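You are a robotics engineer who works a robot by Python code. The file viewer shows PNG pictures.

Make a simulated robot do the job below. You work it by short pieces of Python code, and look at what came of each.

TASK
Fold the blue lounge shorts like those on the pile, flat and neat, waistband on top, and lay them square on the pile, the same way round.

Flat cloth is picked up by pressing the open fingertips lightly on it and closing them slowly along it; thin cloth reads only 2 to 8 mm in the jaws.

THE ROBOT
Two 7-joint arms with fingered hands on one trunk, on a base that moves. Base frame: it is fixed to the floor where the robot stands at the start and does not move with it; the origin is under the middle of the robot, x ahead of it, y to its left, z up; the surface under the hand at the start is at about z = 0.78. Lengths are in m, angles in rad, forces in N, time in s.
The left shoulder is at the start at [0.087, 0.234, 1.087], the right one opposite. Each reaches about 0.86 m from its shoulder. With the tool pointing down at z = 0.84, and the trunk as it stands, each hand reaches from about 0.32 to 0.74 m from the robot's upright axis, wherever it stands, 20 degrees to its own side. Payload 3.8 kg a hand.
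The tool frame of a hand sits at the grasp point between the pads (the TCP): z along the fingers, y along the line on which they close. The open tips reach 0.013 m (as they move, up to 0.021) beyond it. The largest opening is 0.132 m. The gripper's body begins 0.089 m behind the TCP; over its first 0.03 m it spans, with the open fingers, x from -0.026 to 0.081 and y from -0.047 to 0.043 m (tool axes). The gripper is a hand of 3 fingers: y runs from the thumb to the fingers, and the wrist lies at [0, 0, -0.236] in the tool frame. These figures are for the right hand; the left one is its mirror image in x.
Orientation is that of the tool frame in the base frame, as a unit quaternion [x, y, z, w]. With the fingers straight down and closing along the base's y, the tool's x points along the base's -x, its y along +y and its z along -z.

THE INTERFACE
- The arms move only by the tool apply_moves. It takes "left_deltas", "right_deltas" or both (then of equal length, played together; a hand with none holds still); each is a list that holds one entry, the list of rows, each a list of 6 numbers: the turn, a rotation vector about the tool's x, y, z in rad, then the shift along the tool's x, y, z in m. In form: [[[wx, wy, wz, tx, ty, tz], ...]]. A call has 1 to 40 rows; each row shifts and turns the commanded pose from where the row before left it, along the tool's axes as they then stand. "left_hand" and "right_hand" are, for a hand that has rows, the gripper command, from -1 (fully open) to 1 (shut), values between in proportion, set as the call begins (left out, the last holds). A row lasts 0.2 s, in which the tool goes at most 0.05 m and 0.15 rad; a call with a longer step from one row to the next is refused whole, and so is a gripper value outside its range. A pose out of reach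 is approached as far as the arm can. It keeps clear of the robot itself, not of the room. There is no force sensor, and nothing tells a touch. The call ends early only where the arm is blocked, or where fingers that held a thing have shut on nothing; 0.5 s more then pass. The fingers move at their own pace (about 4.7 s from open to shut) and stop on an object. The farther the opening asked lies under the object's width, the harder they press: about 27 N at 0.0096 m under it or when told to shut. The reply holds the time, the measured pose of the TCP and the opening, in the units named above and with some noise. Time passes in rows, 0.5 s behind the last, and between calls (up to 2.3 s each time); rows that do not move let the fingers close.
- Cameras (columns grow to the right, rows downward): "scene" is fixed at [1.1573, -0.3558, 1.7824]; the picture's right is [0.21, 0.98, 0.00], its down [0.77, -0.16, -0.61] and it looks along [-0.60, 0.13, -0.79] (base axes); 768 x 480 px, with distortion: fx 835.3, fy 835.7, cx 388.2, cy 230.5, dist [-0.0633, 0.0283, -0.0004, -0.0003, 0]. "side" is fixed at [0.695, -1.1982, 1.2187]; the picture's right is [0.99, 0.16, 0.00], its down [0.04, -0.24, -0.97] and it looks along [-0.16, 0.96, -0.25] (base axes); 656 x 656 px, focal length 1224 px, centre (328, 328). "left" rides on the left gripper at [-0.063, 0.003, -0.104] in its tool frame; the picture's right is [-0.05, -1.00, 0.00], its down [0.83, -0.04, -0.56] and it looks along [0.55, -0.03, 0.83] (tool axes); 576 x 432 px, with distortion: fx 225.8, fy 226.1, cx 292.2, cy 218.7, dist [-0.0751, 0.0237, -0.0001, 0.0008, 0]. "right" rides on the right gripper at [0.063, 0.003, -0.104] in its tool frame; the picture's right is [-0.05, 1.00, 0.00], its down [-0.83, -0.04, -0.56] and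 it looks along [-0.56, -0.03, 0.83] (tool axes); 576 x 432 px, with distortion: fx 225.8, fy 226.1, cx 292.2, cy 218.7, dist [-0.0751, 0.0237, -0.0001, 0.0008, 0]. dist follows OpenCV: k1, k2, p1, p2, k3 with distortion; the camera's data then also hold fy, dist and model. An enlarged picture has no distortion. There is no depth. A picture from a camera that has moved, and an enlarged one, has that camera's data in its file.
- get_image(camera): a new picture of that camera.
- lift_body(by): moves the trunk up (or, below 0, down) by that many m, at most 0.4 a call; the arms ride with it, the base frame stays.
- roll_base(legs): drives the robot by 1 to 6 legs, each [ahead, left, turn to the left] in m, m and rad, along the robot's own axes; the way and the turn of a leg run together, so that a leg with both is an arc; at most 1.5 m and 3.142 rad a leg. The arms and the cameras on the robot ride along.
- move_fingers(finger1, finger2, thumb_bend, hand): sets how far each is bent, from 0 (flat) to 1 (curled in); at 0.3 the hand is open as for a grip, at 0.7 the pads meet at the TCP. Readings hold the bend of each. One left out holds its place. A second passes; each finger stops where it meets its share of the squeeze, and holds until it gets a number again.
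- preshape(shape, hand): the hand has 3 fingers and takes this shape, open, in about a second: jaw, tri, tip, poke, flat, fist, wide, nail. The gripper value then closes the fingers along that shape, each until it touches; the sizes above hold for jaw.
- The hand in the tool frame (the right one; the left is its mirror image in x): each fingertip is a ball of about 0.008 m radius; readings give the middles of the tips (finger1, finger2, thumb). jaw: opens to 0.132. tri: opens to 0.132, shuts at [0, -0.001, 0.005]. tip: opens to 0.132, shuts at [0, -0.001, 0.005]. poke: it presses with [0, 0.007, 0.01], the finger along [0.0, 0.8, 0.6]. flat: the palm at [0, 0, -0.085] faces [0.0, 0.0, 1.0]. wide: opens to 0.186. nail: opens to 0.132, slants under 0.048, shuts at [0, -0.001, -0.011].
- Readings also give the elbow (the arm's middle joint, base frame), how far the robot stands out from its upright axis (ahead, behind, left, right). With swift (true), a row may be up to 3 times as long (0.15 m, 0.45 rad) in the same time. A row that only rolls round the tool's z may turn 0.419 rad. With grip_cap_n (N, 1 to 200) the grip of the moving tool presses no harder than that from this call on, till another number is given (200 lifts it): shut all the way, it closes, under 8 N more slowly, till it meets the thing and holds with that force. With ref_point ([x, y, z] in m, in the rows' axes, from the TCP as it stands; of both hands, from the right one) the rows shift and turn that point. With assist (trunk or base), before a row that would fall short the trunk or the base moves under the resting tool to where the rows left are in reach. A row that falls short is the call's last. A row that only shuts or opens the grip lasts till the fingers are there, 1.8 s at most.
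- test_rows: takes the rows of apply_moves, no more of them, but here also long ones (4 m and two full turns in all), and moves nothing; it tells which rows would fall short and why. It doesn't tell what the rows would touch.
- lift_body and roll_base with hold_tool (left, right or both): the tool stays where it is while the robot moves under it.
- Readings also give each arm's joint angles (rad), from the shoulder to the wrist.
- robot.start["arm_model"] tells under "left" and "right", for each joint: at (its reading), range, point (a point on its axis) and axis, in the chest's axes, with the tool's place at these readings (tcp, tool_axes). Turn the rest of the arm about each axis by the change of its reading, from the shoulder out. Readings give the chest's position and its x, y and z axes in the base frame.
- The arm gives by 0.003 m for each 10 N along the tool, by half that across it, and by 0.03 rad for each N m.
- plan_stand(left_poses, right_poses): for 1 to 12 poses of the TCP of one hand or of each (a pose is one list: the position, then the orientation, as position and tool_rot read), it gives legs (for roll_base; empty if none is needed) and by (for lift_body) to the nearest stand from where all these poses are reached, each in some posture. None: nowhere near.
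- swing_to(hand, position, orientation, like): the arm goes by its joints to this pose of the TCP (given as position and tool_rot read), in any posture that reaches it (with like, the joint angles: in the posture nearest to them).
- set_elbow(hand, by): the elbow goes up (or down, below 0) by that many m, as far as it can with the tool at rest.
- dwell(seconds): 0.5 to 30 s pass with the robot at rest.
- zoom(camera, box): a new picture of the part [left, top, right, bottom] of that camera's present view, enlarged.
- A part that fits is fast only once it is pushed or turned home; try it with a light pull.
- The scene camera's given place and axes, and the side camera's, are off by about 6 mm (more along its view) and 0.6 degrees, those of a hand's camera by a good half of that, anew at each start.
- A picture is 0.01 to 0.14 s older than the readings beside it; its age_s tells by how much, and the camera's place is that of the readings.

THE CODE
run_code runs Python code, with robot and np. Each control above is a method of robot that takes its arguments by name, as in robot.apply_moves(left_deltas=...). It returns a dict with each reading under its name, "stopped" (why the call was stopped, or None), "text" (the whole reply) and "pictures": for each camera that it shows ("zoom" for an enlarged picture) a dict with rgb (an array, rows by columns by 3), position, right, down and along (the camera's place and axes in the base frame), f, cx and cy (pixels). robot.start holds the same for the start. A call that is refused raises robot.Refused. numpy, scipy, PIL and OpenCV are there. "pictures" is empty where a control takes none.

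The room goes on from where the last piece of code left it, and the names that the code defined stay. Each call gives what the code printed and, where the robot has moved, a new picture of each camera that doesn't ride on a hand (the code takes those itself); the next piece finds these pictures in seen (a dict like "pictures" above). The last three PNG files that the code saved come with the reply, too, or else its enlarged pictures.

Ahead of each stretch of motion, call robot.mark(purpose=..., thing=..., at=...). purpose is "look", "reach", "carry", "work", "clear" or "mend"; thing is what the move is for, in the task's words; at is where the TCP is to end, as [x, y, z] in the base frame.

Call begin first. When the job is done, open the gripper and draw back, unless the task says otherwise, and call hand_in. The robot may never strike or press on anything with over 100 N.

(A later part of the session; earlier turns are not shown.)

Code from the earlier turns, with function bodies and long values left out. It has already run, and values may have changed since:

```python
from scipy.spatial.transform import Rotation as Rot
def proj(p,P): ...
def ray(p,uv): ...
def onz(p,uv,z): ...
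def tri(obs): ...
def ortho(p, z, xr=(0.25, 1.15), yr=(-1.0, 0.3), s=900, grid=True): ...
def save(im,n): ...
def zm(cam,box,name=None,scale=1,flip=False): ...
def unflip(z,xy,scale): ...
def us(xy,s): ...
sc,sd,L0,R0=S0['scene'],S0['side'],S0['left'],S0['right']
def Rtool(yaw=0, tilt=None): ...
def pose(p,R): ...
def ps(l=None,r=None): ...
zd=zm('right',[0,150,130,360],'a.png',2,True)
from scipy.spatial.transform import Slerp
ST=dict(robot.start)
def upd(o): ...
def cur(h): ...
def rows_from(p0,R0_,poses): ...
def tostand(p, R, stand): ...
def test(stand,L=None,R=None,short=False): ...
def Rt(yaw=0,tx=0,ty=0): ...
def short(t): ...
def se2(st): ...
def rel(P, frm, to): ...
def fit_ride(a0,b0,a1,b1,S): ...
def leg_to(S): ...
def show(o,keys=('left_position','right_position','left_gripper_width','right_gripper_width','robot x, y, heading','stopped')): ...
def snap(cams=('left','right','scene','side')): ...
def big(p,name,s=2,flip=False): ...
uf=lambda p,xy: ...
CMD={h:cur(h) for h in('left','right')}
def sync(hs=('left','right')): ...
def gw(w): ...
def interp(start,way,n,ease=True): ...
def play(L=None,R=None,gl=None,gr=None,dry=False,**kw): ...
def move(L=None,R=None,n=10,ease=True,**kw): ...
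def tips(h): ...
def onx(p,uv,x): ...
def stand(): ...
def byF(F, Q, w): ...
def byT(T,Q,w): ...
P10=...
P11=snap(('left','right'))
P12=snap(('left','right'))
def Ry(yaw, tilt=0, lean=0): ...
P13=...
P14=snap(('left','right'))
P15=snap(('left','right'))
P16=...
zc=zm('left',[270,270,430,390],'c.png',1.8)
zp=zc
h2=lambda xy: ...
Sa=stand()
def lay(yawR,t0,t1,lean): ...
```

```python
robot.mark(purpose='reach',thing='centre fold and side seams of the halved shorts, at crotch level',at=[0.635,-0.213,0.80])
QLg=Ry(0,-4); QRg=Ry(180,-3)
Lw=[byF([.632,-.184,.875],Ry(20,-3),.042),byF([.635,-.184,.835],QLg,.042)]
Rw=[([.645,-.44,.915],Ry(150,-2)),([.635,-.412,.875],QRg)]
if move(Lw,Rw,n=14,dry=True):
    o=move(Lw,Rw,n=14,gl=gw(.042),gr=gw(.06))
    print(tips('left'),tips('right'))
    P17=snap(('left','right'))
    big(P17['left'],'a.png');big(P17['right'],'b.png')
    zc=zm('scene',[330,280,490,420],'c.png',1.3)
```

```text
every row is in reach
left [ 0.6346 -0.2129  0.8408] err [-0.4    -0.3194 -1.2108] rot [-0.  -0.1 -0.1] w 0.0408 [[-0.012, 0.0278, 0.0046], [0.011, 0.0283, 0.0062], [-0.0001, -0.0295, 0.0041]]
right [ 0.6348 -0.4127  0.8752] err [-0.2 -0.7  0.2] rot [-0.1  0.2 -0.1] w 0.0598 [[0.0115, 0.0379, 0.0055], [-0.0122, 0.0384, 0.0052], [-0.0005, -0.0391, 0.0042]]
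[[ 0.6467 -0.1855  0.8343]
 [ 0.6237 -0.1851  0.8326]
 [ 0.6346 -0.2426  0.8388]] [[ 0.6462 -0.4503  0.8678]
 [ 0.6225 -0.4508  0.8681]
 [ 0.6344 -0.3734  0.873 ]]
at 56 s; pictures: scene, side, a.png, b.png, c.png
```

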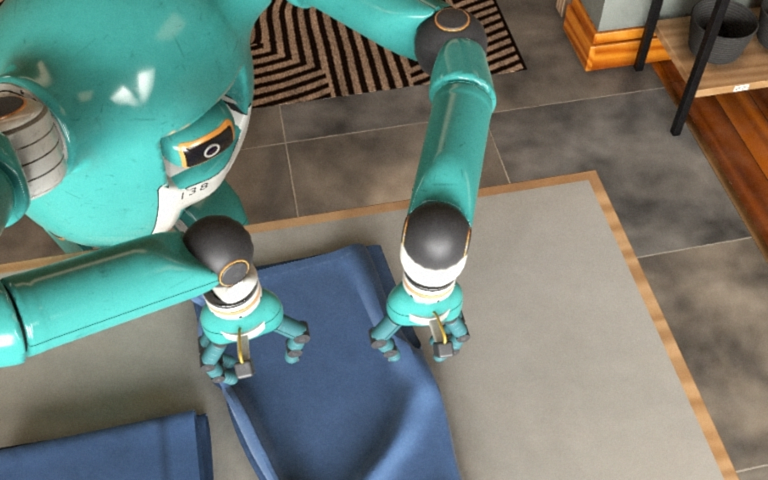

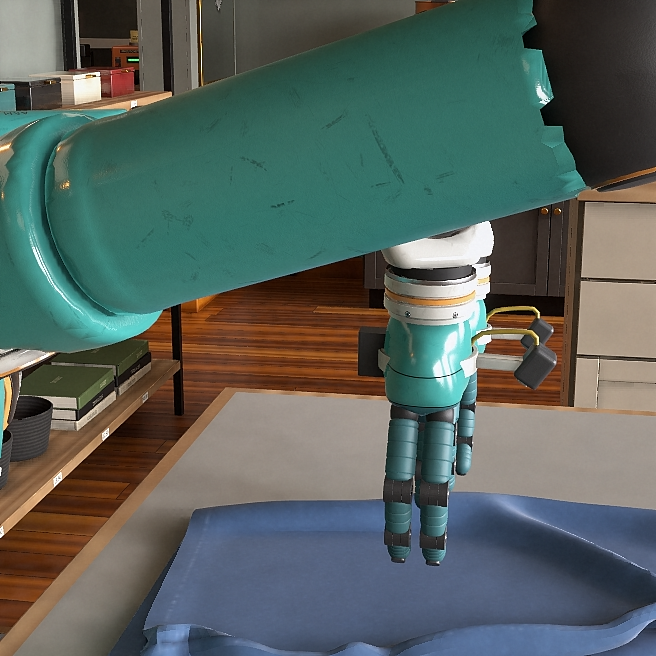

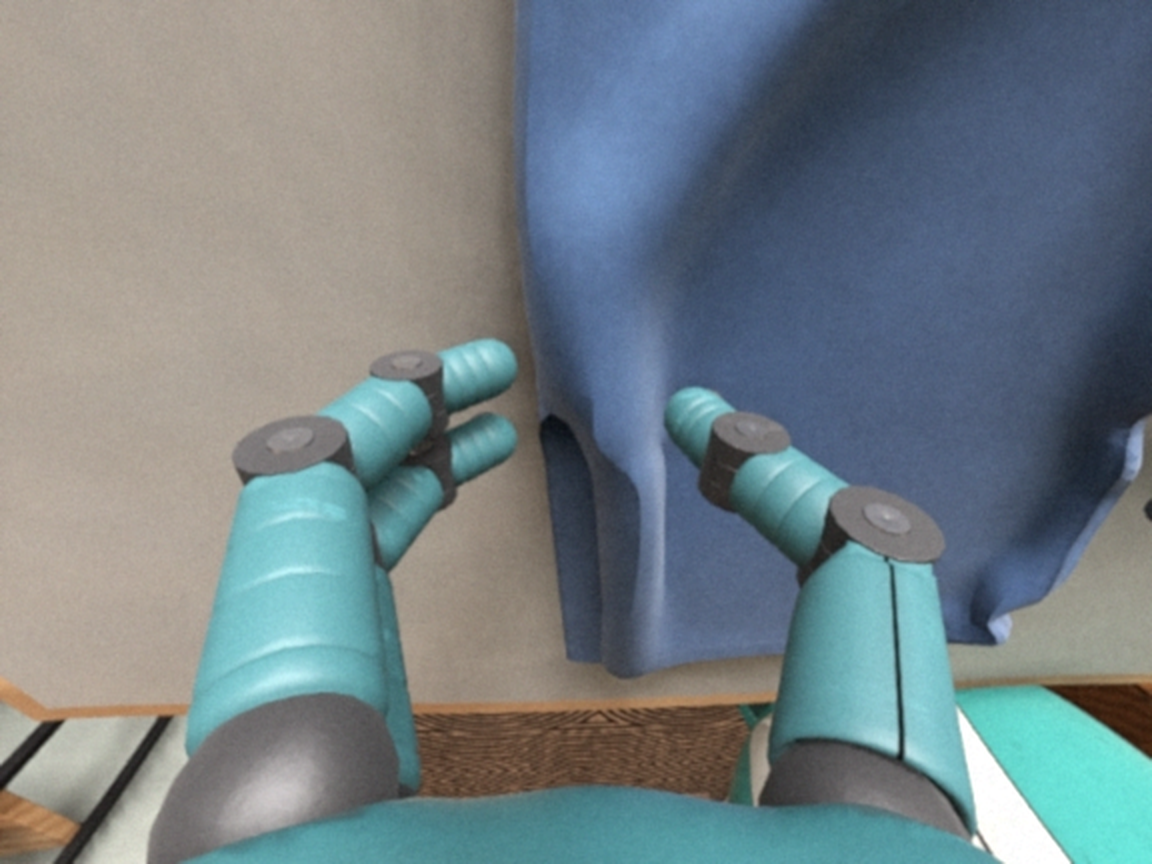

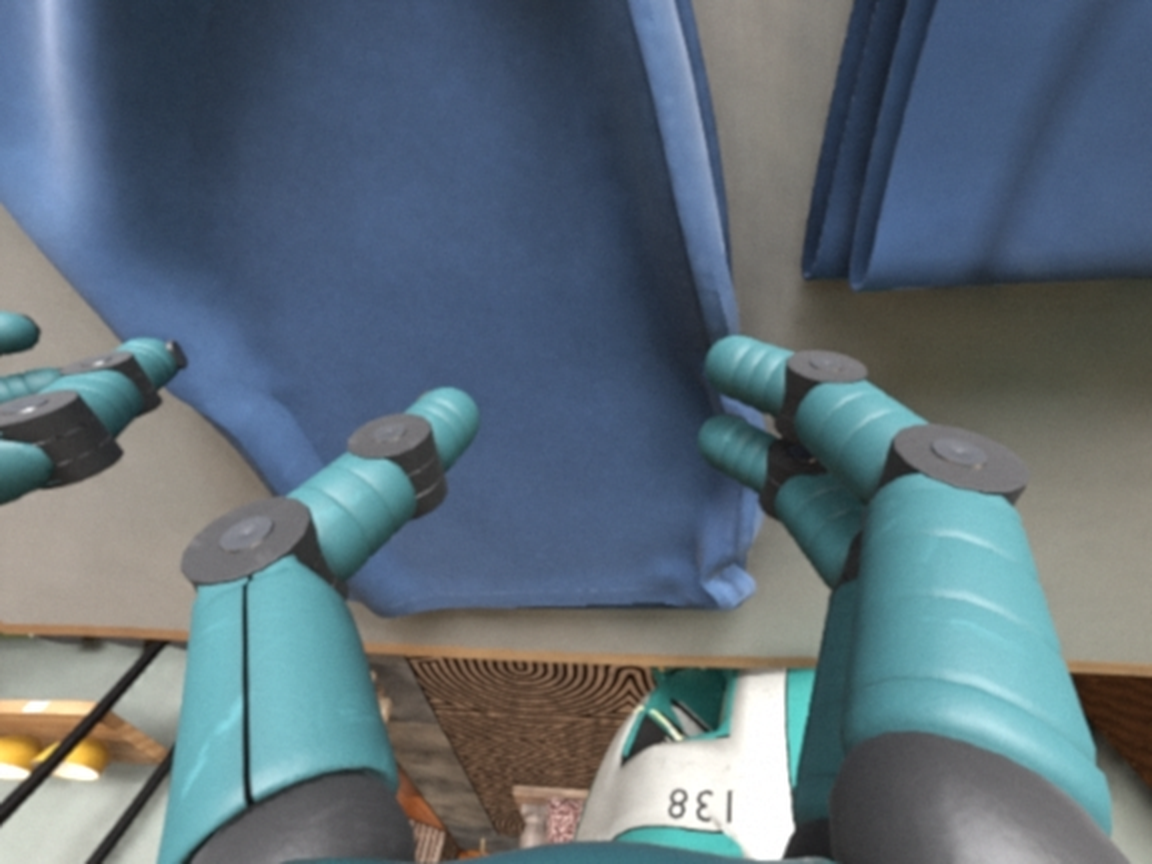

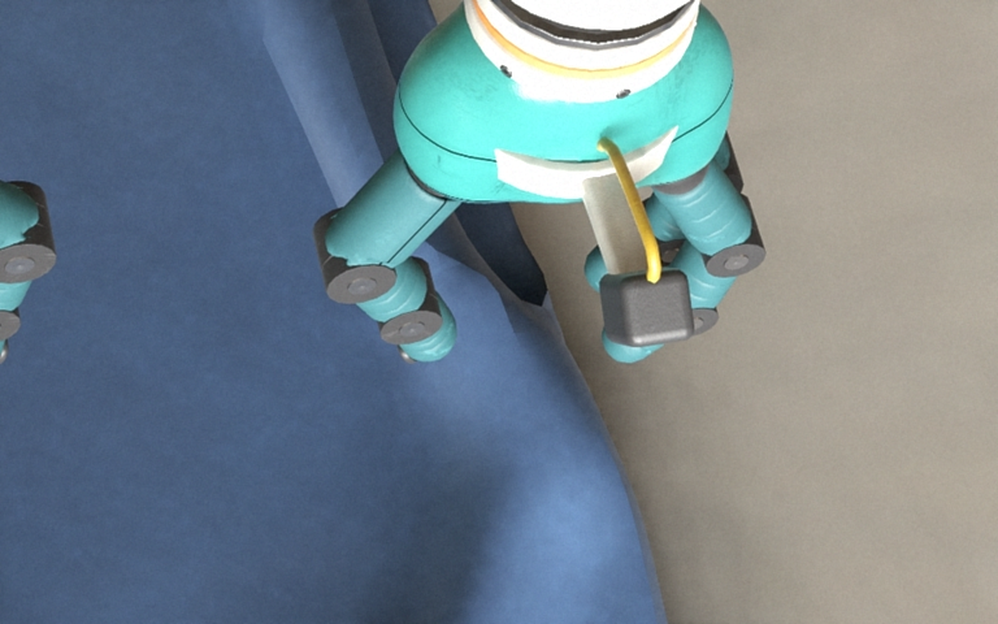

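```python
p=P17['left']
for xy,z in [((530,330),.795),((539,400),.795),((550,414),.795),((668,340),.795),((665,400),.795)]: print(xy,onz(p,h2(xy),z))
print('crotch',tri([(p,h2((550,414))),(zc,us((543,305),1.3))]))
p=P17['right']
for xy,z in [((730,240),.788),((737,300),.788),((680,240),.8),((805,277),.787)]: print(xy,onz(p,h2(xy),z))
```

```text
(530, 330) [ 0.6423 -0.1978  0.795 ]
(539, 400) [ 0.6151 -0.2007  0.795 ]
(550, 414) [ 0.609  -0.2049  0.795 ]
(668, 340) [ 0.6398 -0.2463  0.795 ]
(665, 400) [ 0.6156 -0.2488  0.795 ]
crotch (array([ 0.6421, -0.2048,  0.8467]), [0.0020752529001356644, 0.002075252900135567])
(730, 240) [ 0.6634 -0.4674  0.788 ]
(737, 300) [ 0.6393 -0.4729  0.788 ]
(680, 240) [ 0.6662 -0.4461  0.8   ]
(805, 277) [ 0.648 -0.5    0.787]
at 56 s; pictures: none, as the robot has not moved
```

```python
o=move([byF([.635,-.183,.7928],QLg,.053)],None,n=6,gl=gw(.053))
print(tips('left'))
robot.mark(purpose='work',thing='pinch the centre fold of the shorts',at=[0.635,-0.236,0.80])
p0=CMD['left'][0]
o=move([(p0+[0,-.017,-.0015],Ry(0,-2))],None,n=8,ease=False,gl=1)
print(tips('left'))
P18=snap(('left','right'))
big(P18['left'],'a.png');big(P18['right'],'b.png')
zc=zm('scene',[330,280,490,420],'c.png',1.3)
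```

```text
left [ 0.6351 -0.2176  0.8025] err [ 0.1    -0.5328  2.3056] rot [ 0.3 -0.1  0.1] w 0.0524 [[-0.0123, 0.034, 0.005], [0.0113, 0.0338, 0.0047], [-0.0012, -0.0349, 0.0032]]
right [ 0.6348 -0.413   0.8753] err [-0.2 -1.   0.3] rot [-0.1  0.1 -0.2] w 0.0598 [[0.0115, 0.0379, 0.0055], [-0.0122, 0.0384, 0.0052], [-0.0005, -0.0391, 0.0042]]
[[ 0.6473 -0.184   0.7954]
 [ 0.6237 -0.1842  0.7956]
 [ 0.6364 -0.2526  0.8015]]
left [ 0.6353 -0.2346  0.8023] err [ 0.3    -0.5328  3.6056] rot [-0.3 -0.2  0.1] w 0.015 [[-0.0118, 0.0151, 0.0066], [0.0116, 0.014, 0.0059], [0.0007, -0.0178, 0.0044]]
right [ 0.6346 -0.4128  0.8753] err [-0.4 -0.8  0.3] rot [-0.1  0.1 -0.1] w 0.0598 [[0.0115, 0.0379, 0.0055], [-0.0122, 0.0384, 0.0052], [-0.0005, -0.0391, 0.0042]]
[[ 0.6471 -0.2198  0.7951]
 [ 0.6237 -0.2209  0.7958]
 [ 0.6347 -0.2526  0.7986]]
at 60 s; pictures: scene, side, a.png, b.png, c.png
```

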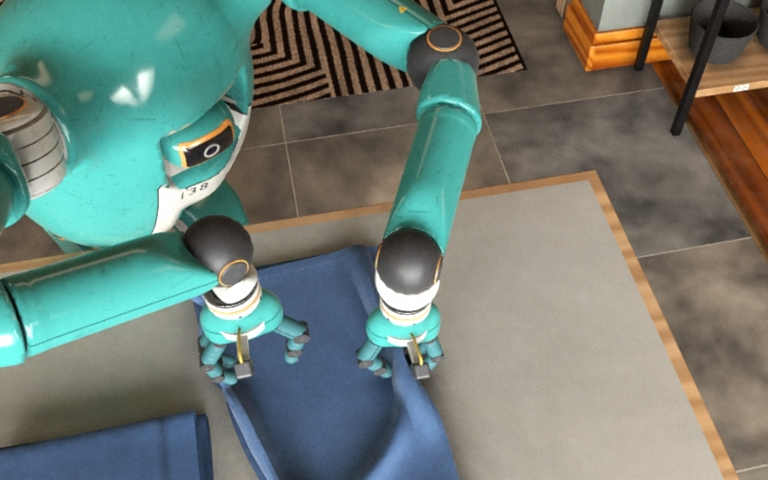

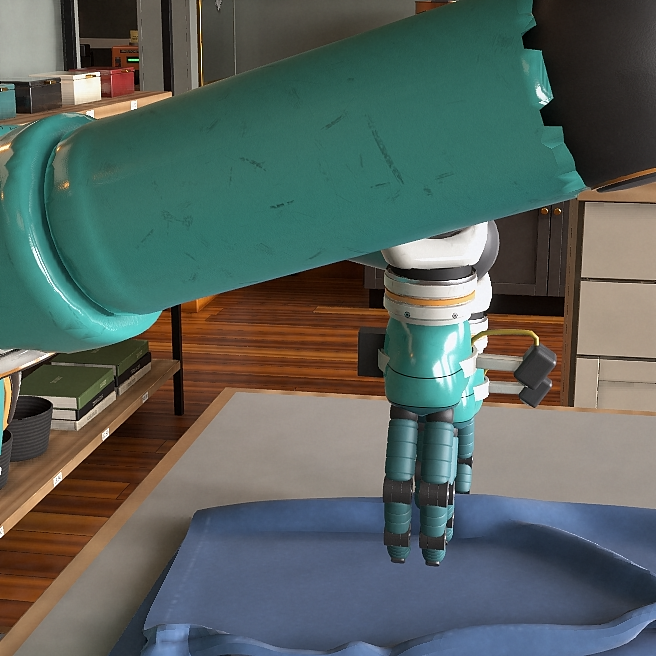

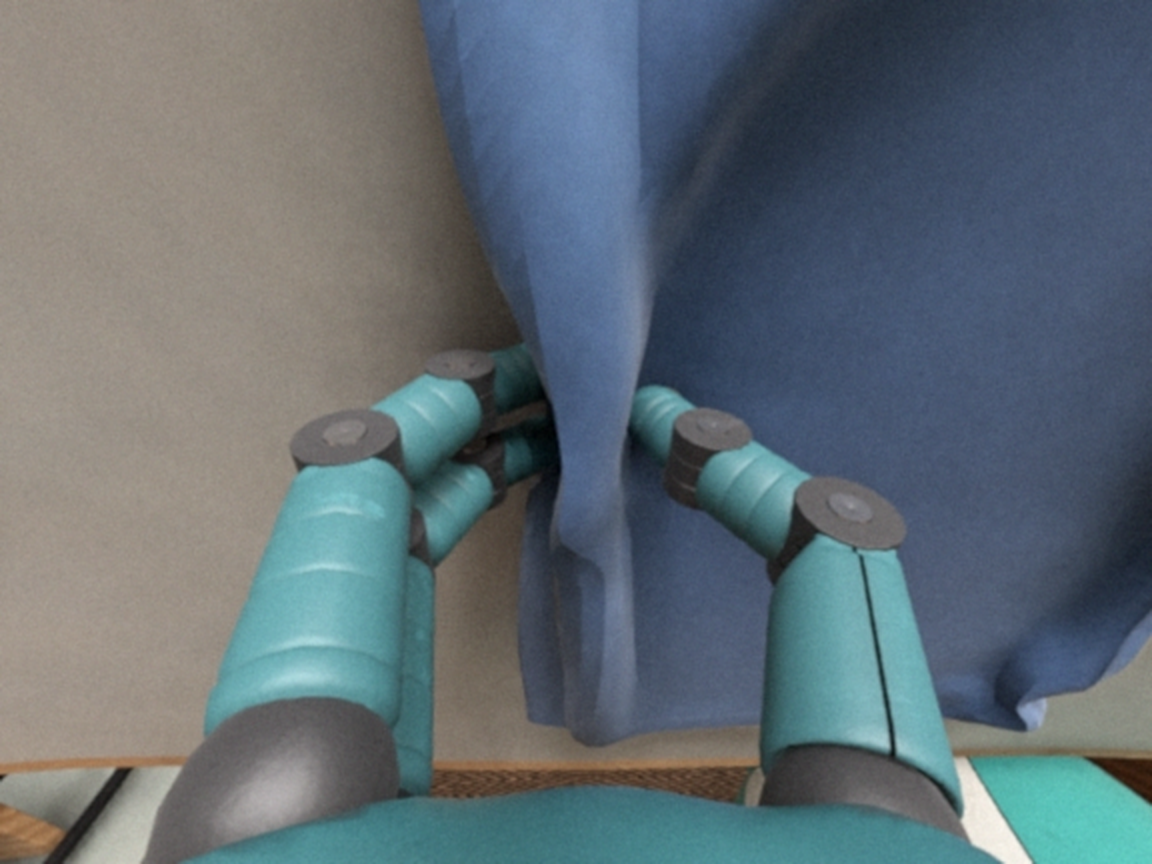

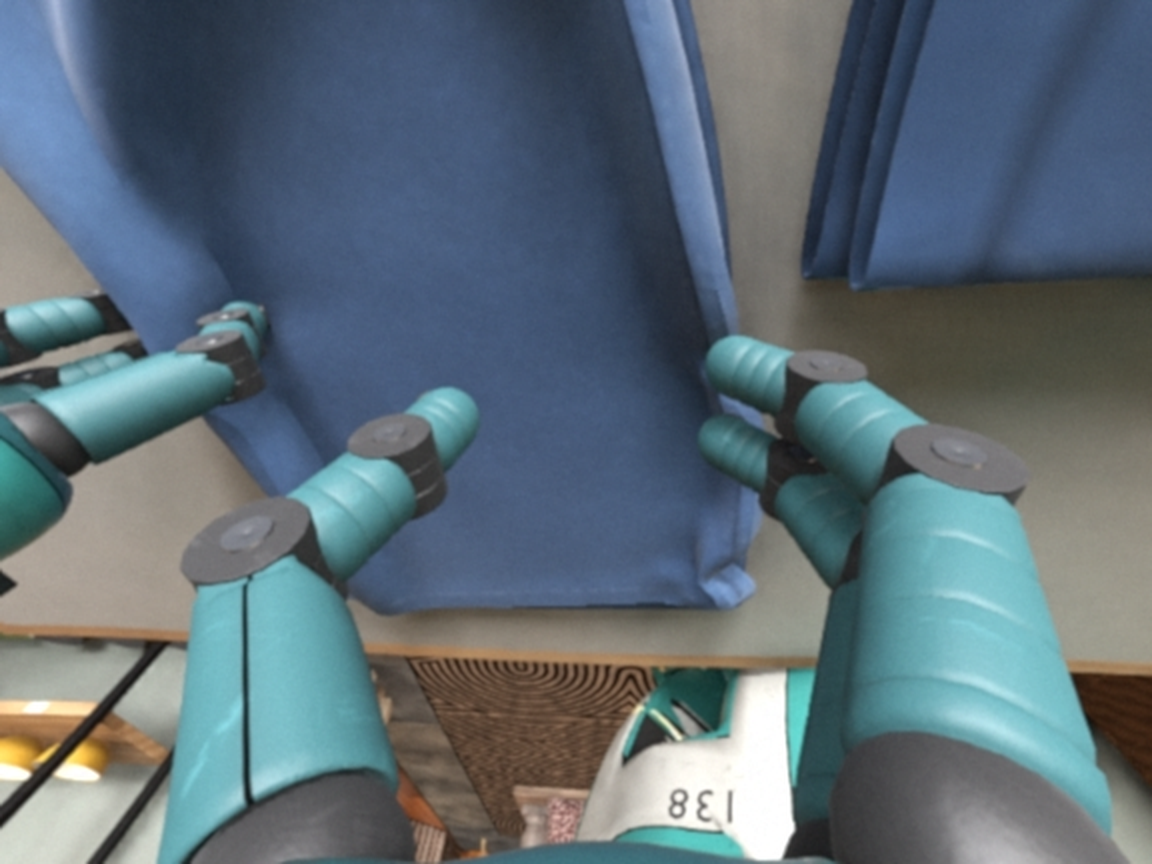

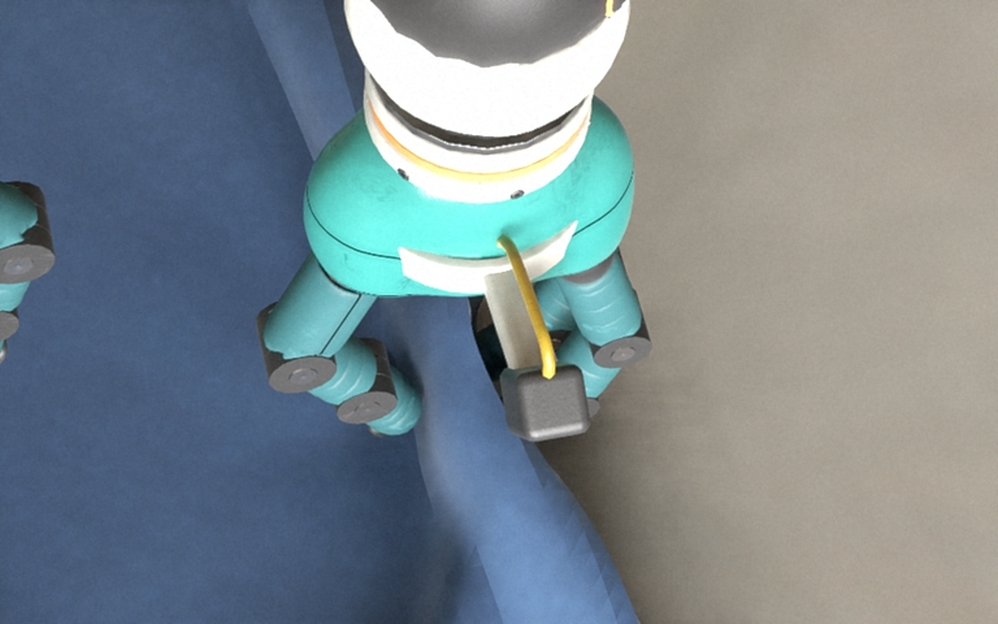

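```python
robot.mark(purpose='work',thing='slide the shorts clear of the pile',at=[0.635,-0.194,0.806])
p0=CMD['left'][0]
L=interp(CMD['left'],[([p0[0],p0[1],.8045],Ry(0,-2))],3,False)
L+=interp(L[-1],[([p0[0],p0[1]+.04,.806],Ry(0,-2))],6)
o=play(L,None)
print(tips('left'))
P19=snap(('left','right'))
big(P19['left'],'a.png');big(P19['right'],'b.png')
zc=zm('right',[270,60,430,220],'c.png',1.6)
```

```text
left [ 0.6348 -0.1944  0.8062] err [-0.2    -0.3328  0.2   ] rot [0.1 0.  0.1] w 0.0051 [[-0.0117, 0.0033, 0.0049], [0.012, 0.0008, 0.005], [0.0007, -0.0178, 0.0044]]
right [ 0.6351 -0.4129  0.8752] err [ 0.1 -0.9  0.2] rot [-0.1  0.2 -0.1] w 0.0598 [[0.0115, 0.0379, 0.0055], [-0.0122, 0.0384, 0.0052], [-0.0005, -0.0391, 0.0042]]
[[ 0.6465 -0.1912  0.8012]
 [ 0.6228 -0.1938  0.8012]
 [ 0.6341 -0.2123  0.8024]]
at 62 s; pictures: scene, side, a.png, b.png, c.png
```

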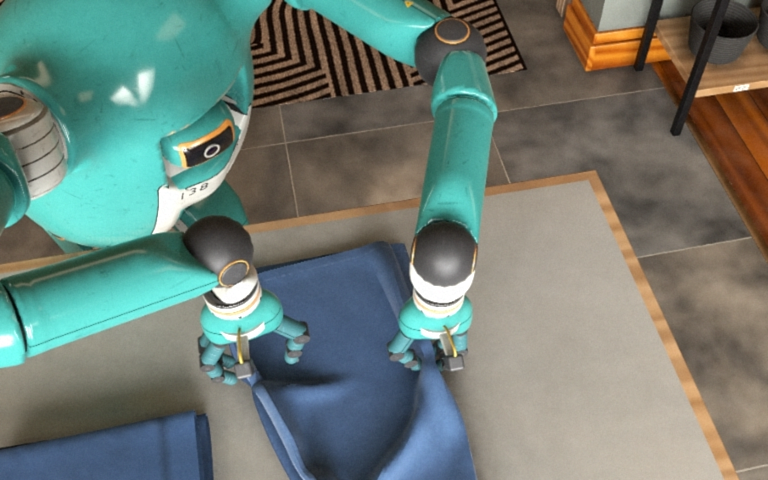

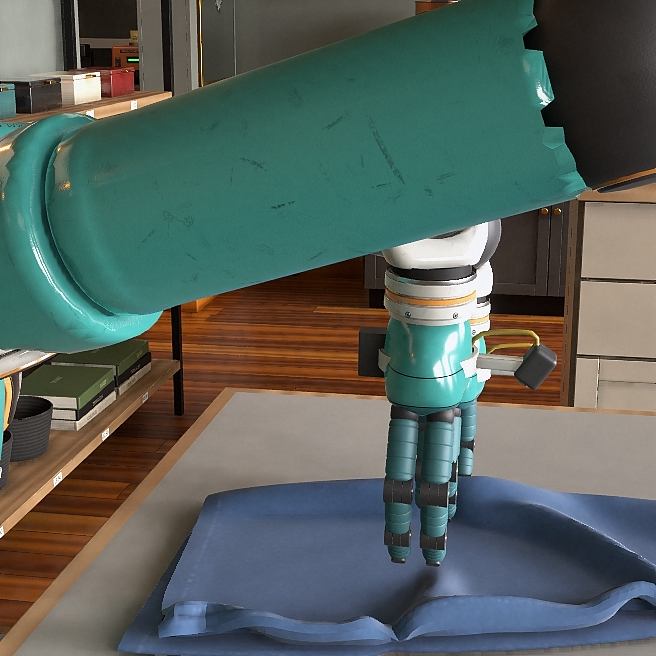

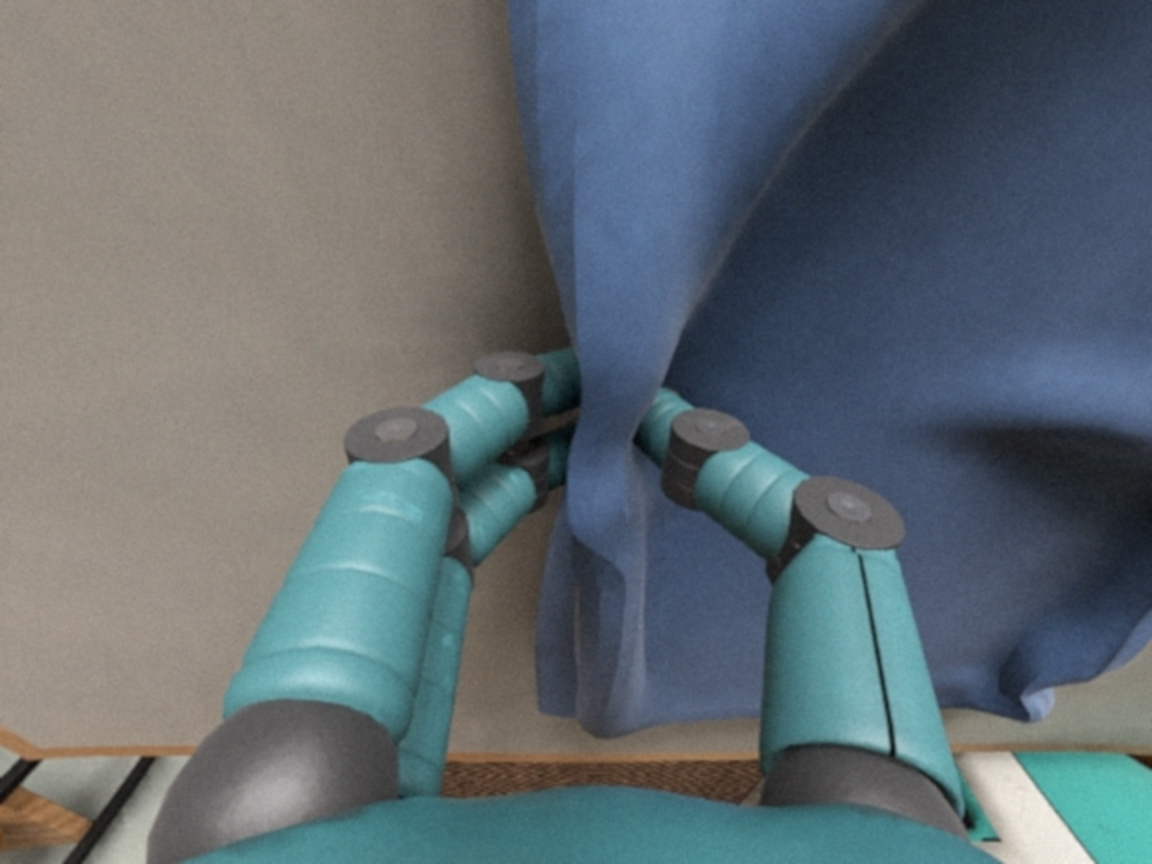

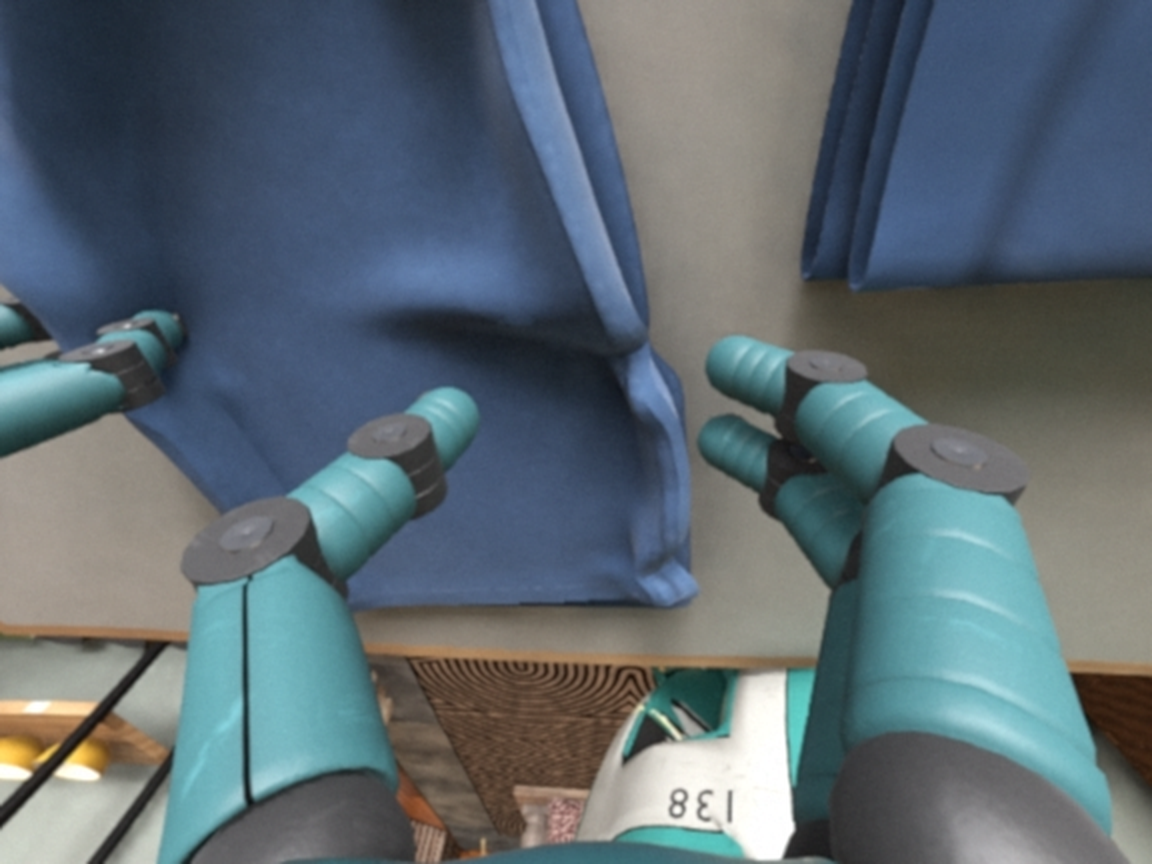

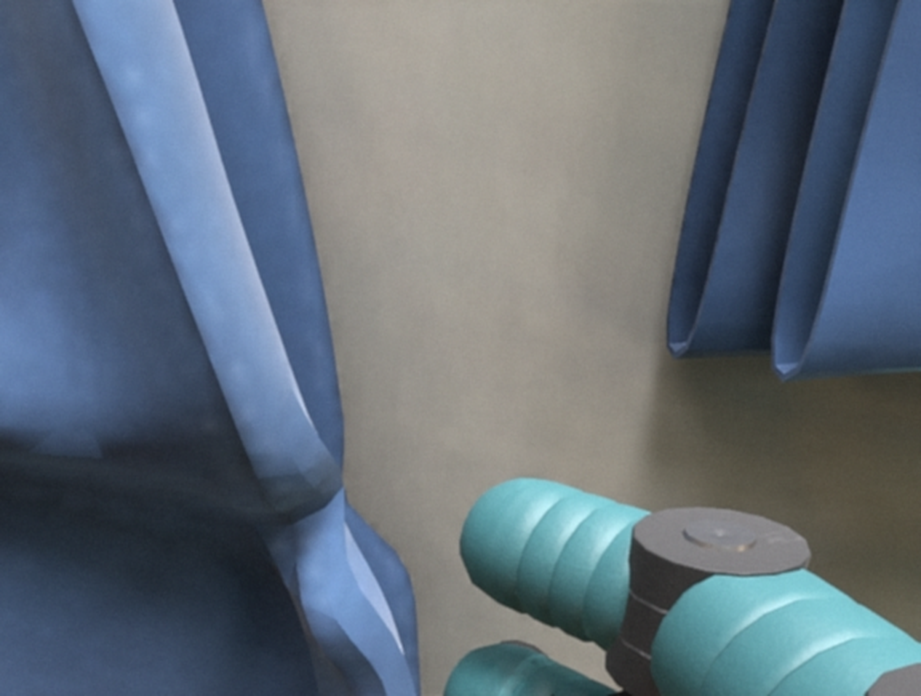

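```python
robot.mark(purpose='reach',thing='both side seams of the shorts',at=[0.637,-0.413,0.80])
o=move(None,[byF([.638,-.451,.7925],QRg,.06)],n=6)
print(tips('right'))
za=zm('right',[190,120,400,280],'a.png',1.8)
zb=zm('side',[330,520,560,656],'b.png',1.5)
```

```text
left [ 0.6349 -0.1948  0.8062] err [-0.1    -0.7328  0.2   ] rot [ 0.1 -0.1  0.1] w 0.0051 [[-0.0117, 0.0033, 0.0049], [0.012, 0.0008, 0.005], [0.0007, -0.0178, 0.0044]]
right [ 0.6378 -0.4139  0.7997] err [-0.2    -0.5862  0.2181] rot [-0.1  0.1 -0.2] w 0.0598 [[0.0115, 0.0379, 0.0055], [-0.0122, 0.0384, 0.0052], [-0.0005, -0.0391, 0.0042]]
[[ 0.6491 -0.4515  0.7923]
 [ 0.6254 -0.4519  0.7926]
 [ 0.6375 -0.3746  0.7975]]
at 64 s; pictures: scene, side, a.png, b.png
```

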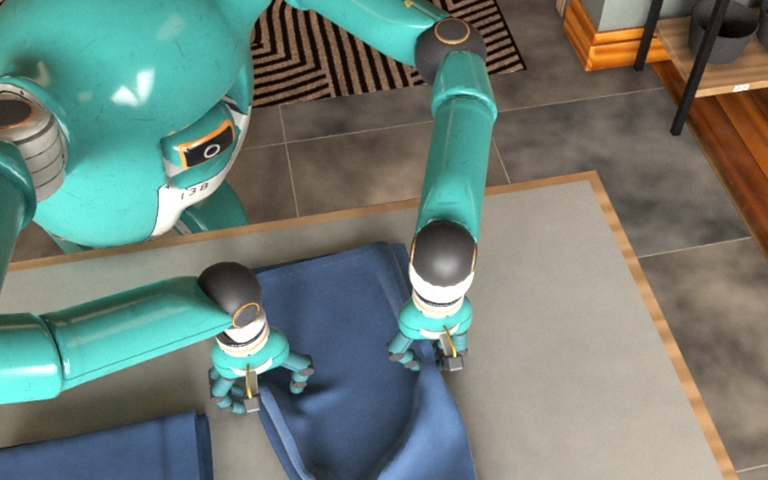

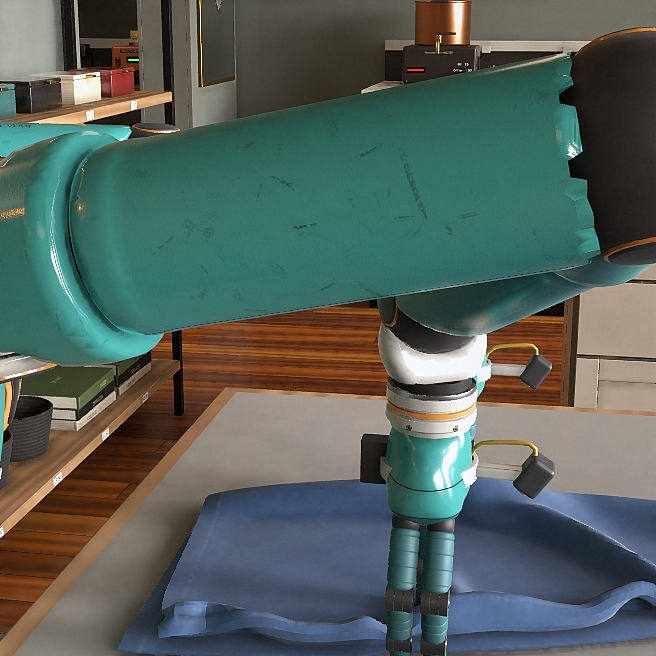

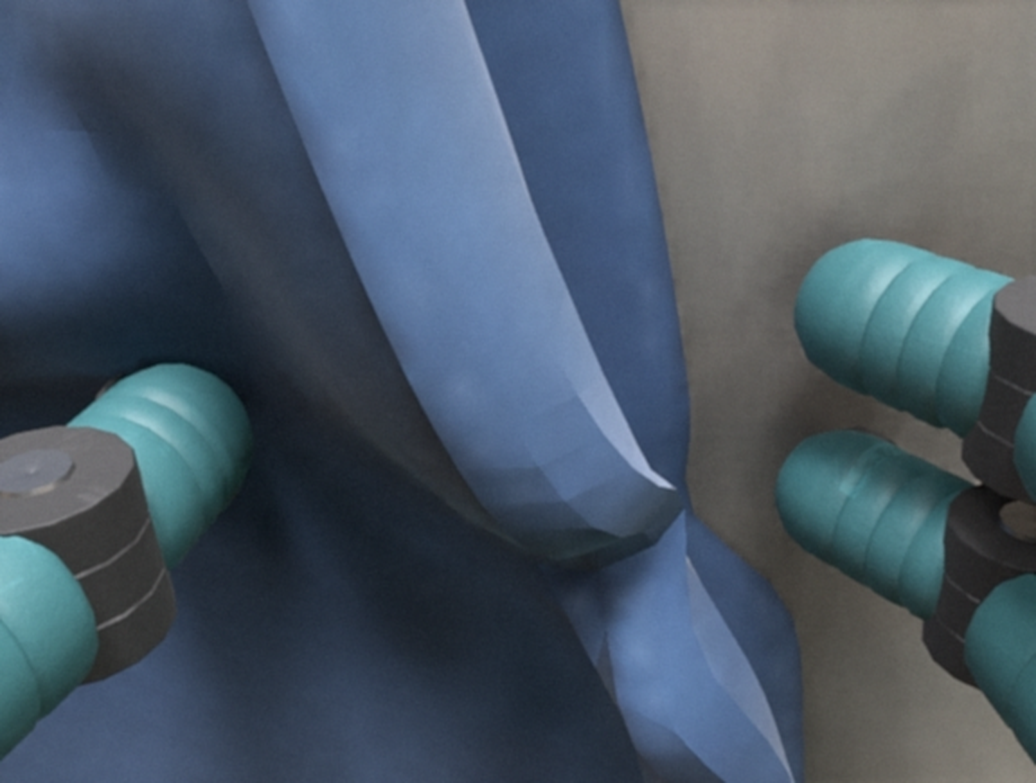

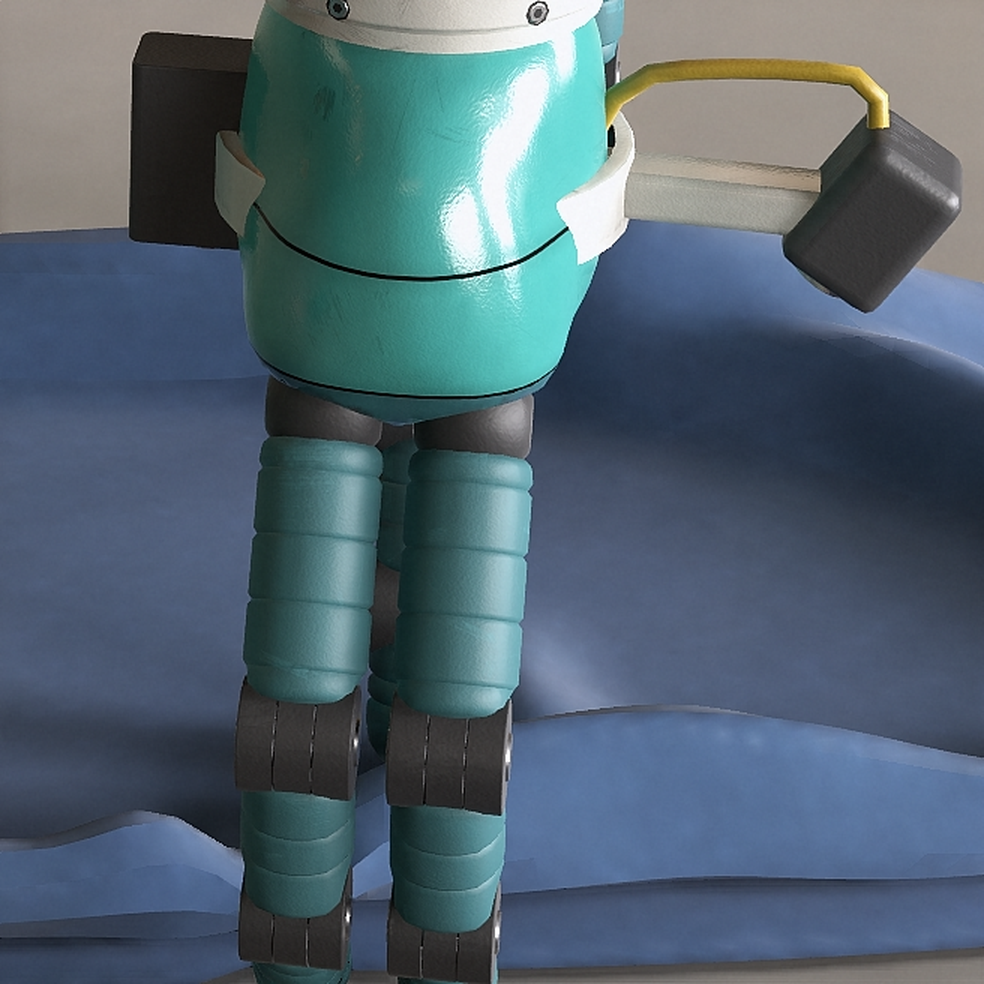

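```python
robot.mark(purpose='work',thing='pinch both side seams of the shorts',at=[0.638,-0.393,0.798])
p0=CMD['right'][0]
R=[(p0+[0,.001,-.0015],Ry(180,-2.5))]
R+=interp(R[-1],[(p0+[0,.0165,-.0022],Ry(180,-3))],6,False)
o=play(None,R,gr=gw(.028))
print(tips('right'))
za=zm('right',[190,120,400,280],'a.png',1.8)
zb=zm('side',[330,540,530,656],'b.png',1.5)
zc=zm('scene',[190,340,330,450],'c.png',1.3)
```

```text
left [ 0.6348 -0.1948  0.8062] err [-0.2    -0.7328  0.2   ] rot [ 0.1 -0.1  0.1] w 0.0051 [[-0.0117, 0.0033, 0.0049], [0.012, 0.0008, 0.005], [0.0003, -0.0185, 0.0026]]
right [ 0.6379 -0.3983  0.798 ] err [-0.1    -1.4862  0.7181] rot [-0.1  0.1 -0.1] w 0.0143 [[0.0122, 0.012, 0.0045], [-0.0122, 0.0132, 0.0038], [0.0002, -0.0113, 0.0017]]
[[ 0.6501 -0.4101  0.7929]
 [ 0.6257 -0.4113  0.7936]
 [ 0.6381 -0.3869  0.7969]]
at 66 s; pictures: scene, side, a.png, b.png, c.png
```

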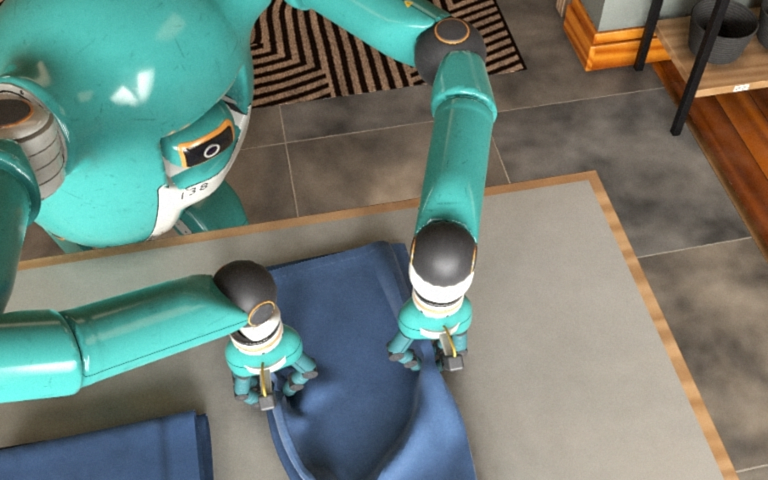

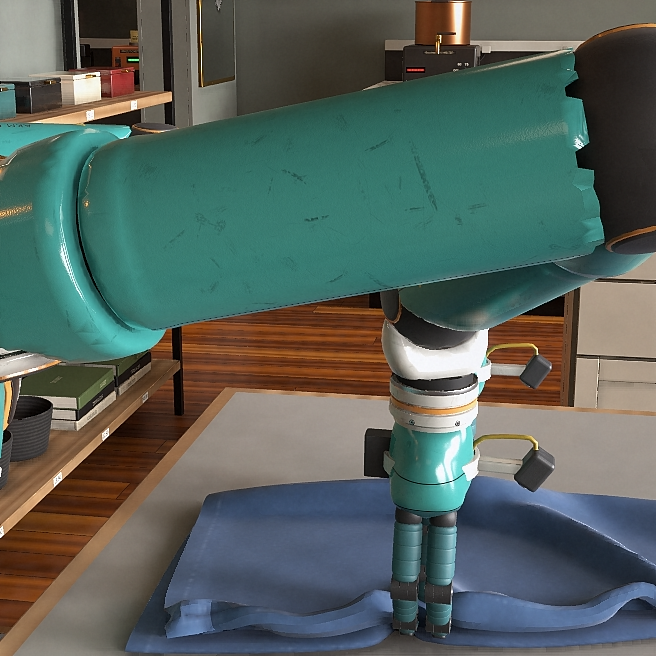

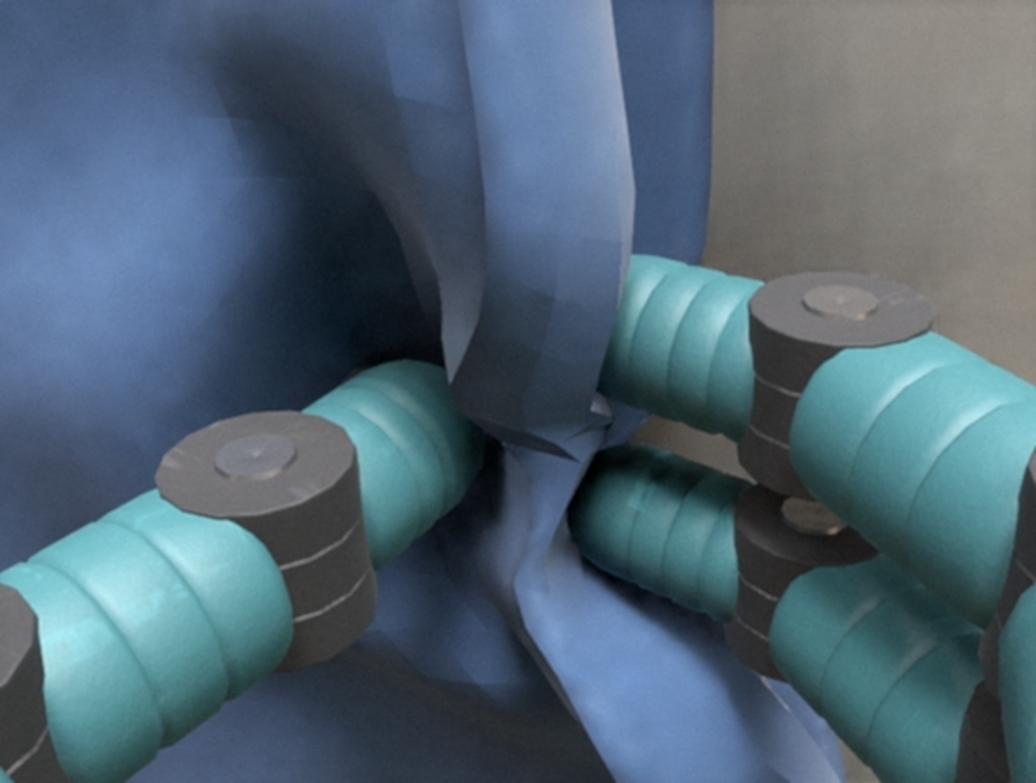

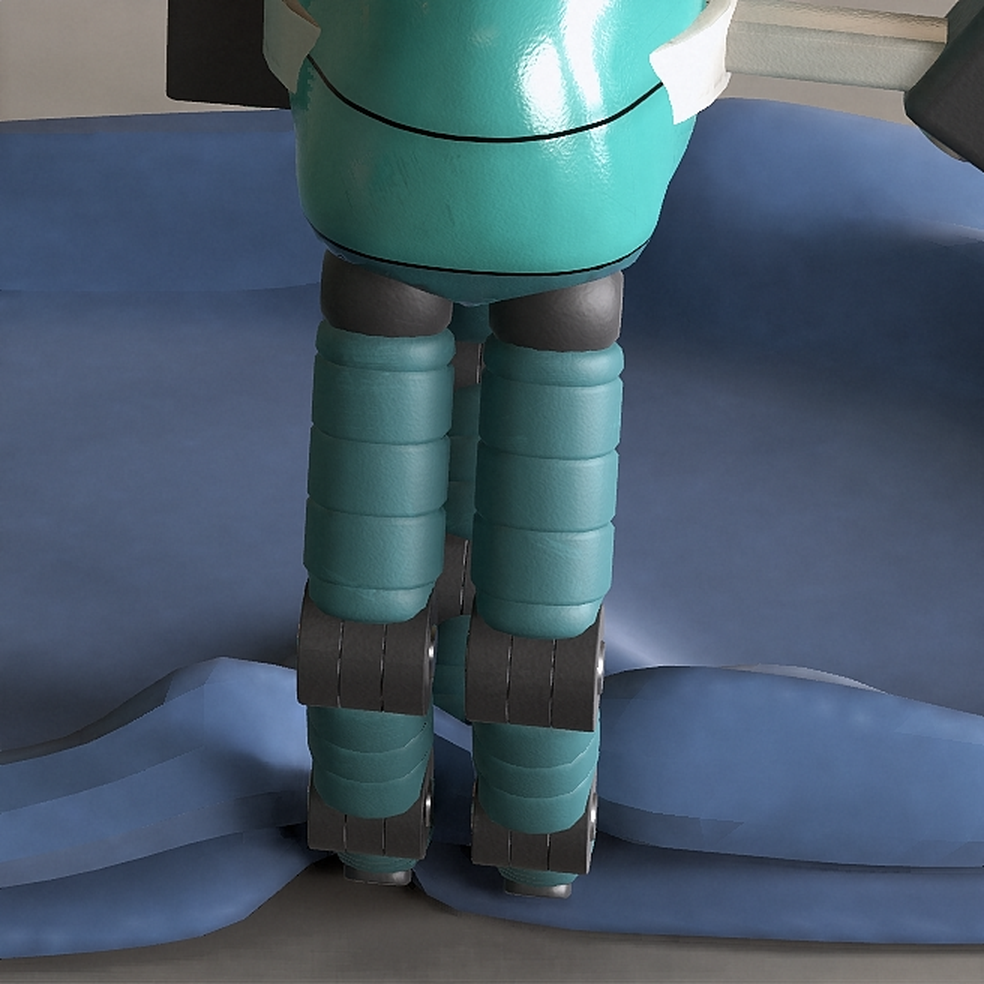

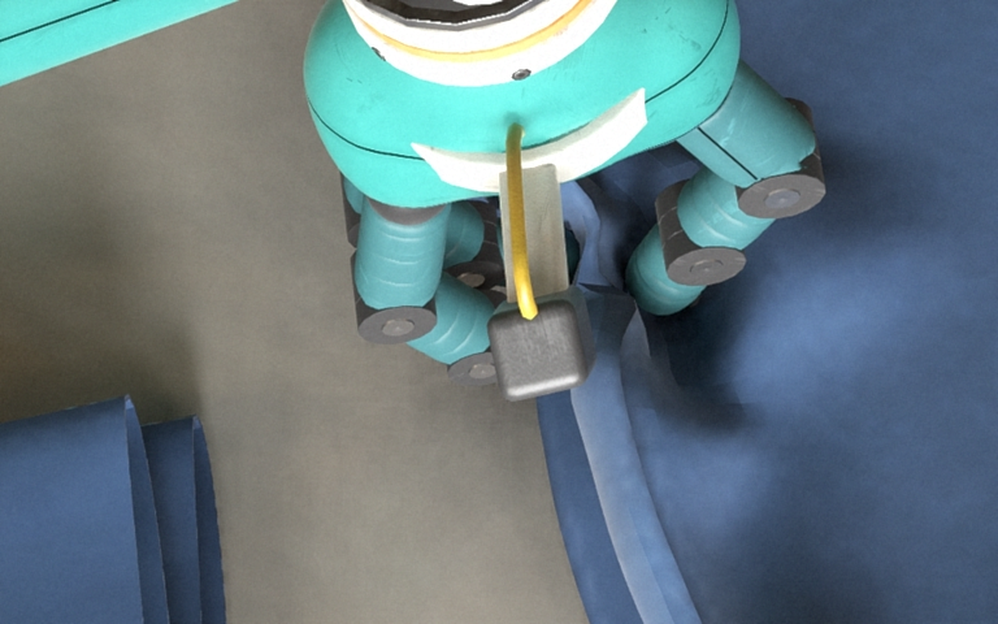

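```python
robot.mark(purpose='mend',thing='take both side seams into the pinch',at=[0.640,-0.405,0.80])
Q5=Ry(180,-6)
R=interp(CMD['right'],[([.639,-.401,.805],Ry(180,-4))],2,False)
R+=interp(R[-1],[byF([.640,-.446,.798],Q5,.064)],7,False)
R+=interp(R[-1],[byF([.640,-.446,.789],Q5,.064)],3,False)
o=play(None,R,gr=gw(.064))
print(tips('right'))
za=zm('right',[190,120,400,280],'a.png',1.8)
zb=zm('side',[330,540,530,656],'b.png',1.5)
```

```text
left [ 0.6348 -0.1947  0.8061] err [-0.2    -0.6328  0.1   ] rot [ 0.1 -0.1  0.1] w 0.0051 [[-0.0117, 0.0033, 0.0049], [0.012, 0.0008, 0.005], [0.0003, -0.0185, 0.0026]]
right [ 0.6392 -0.4077  0.8   ] err [-0.8    -0.9582  1.8463] rot [-0.4 -0.1 -0.1] w 0.0639 [[0.0125, 0.0397, 0.005], [-0.012, 0.0398, 0.0054], [0.0007, -0.0404, 0.0038]]
[[ 0.6516 -0.4467  0.7912]
 [ 0.6271 -0.4468  0.7907]
 [ 0.64   -0.3671  0.8002]]
at 69 s; pictures: scene, side, a.png, b.png
```

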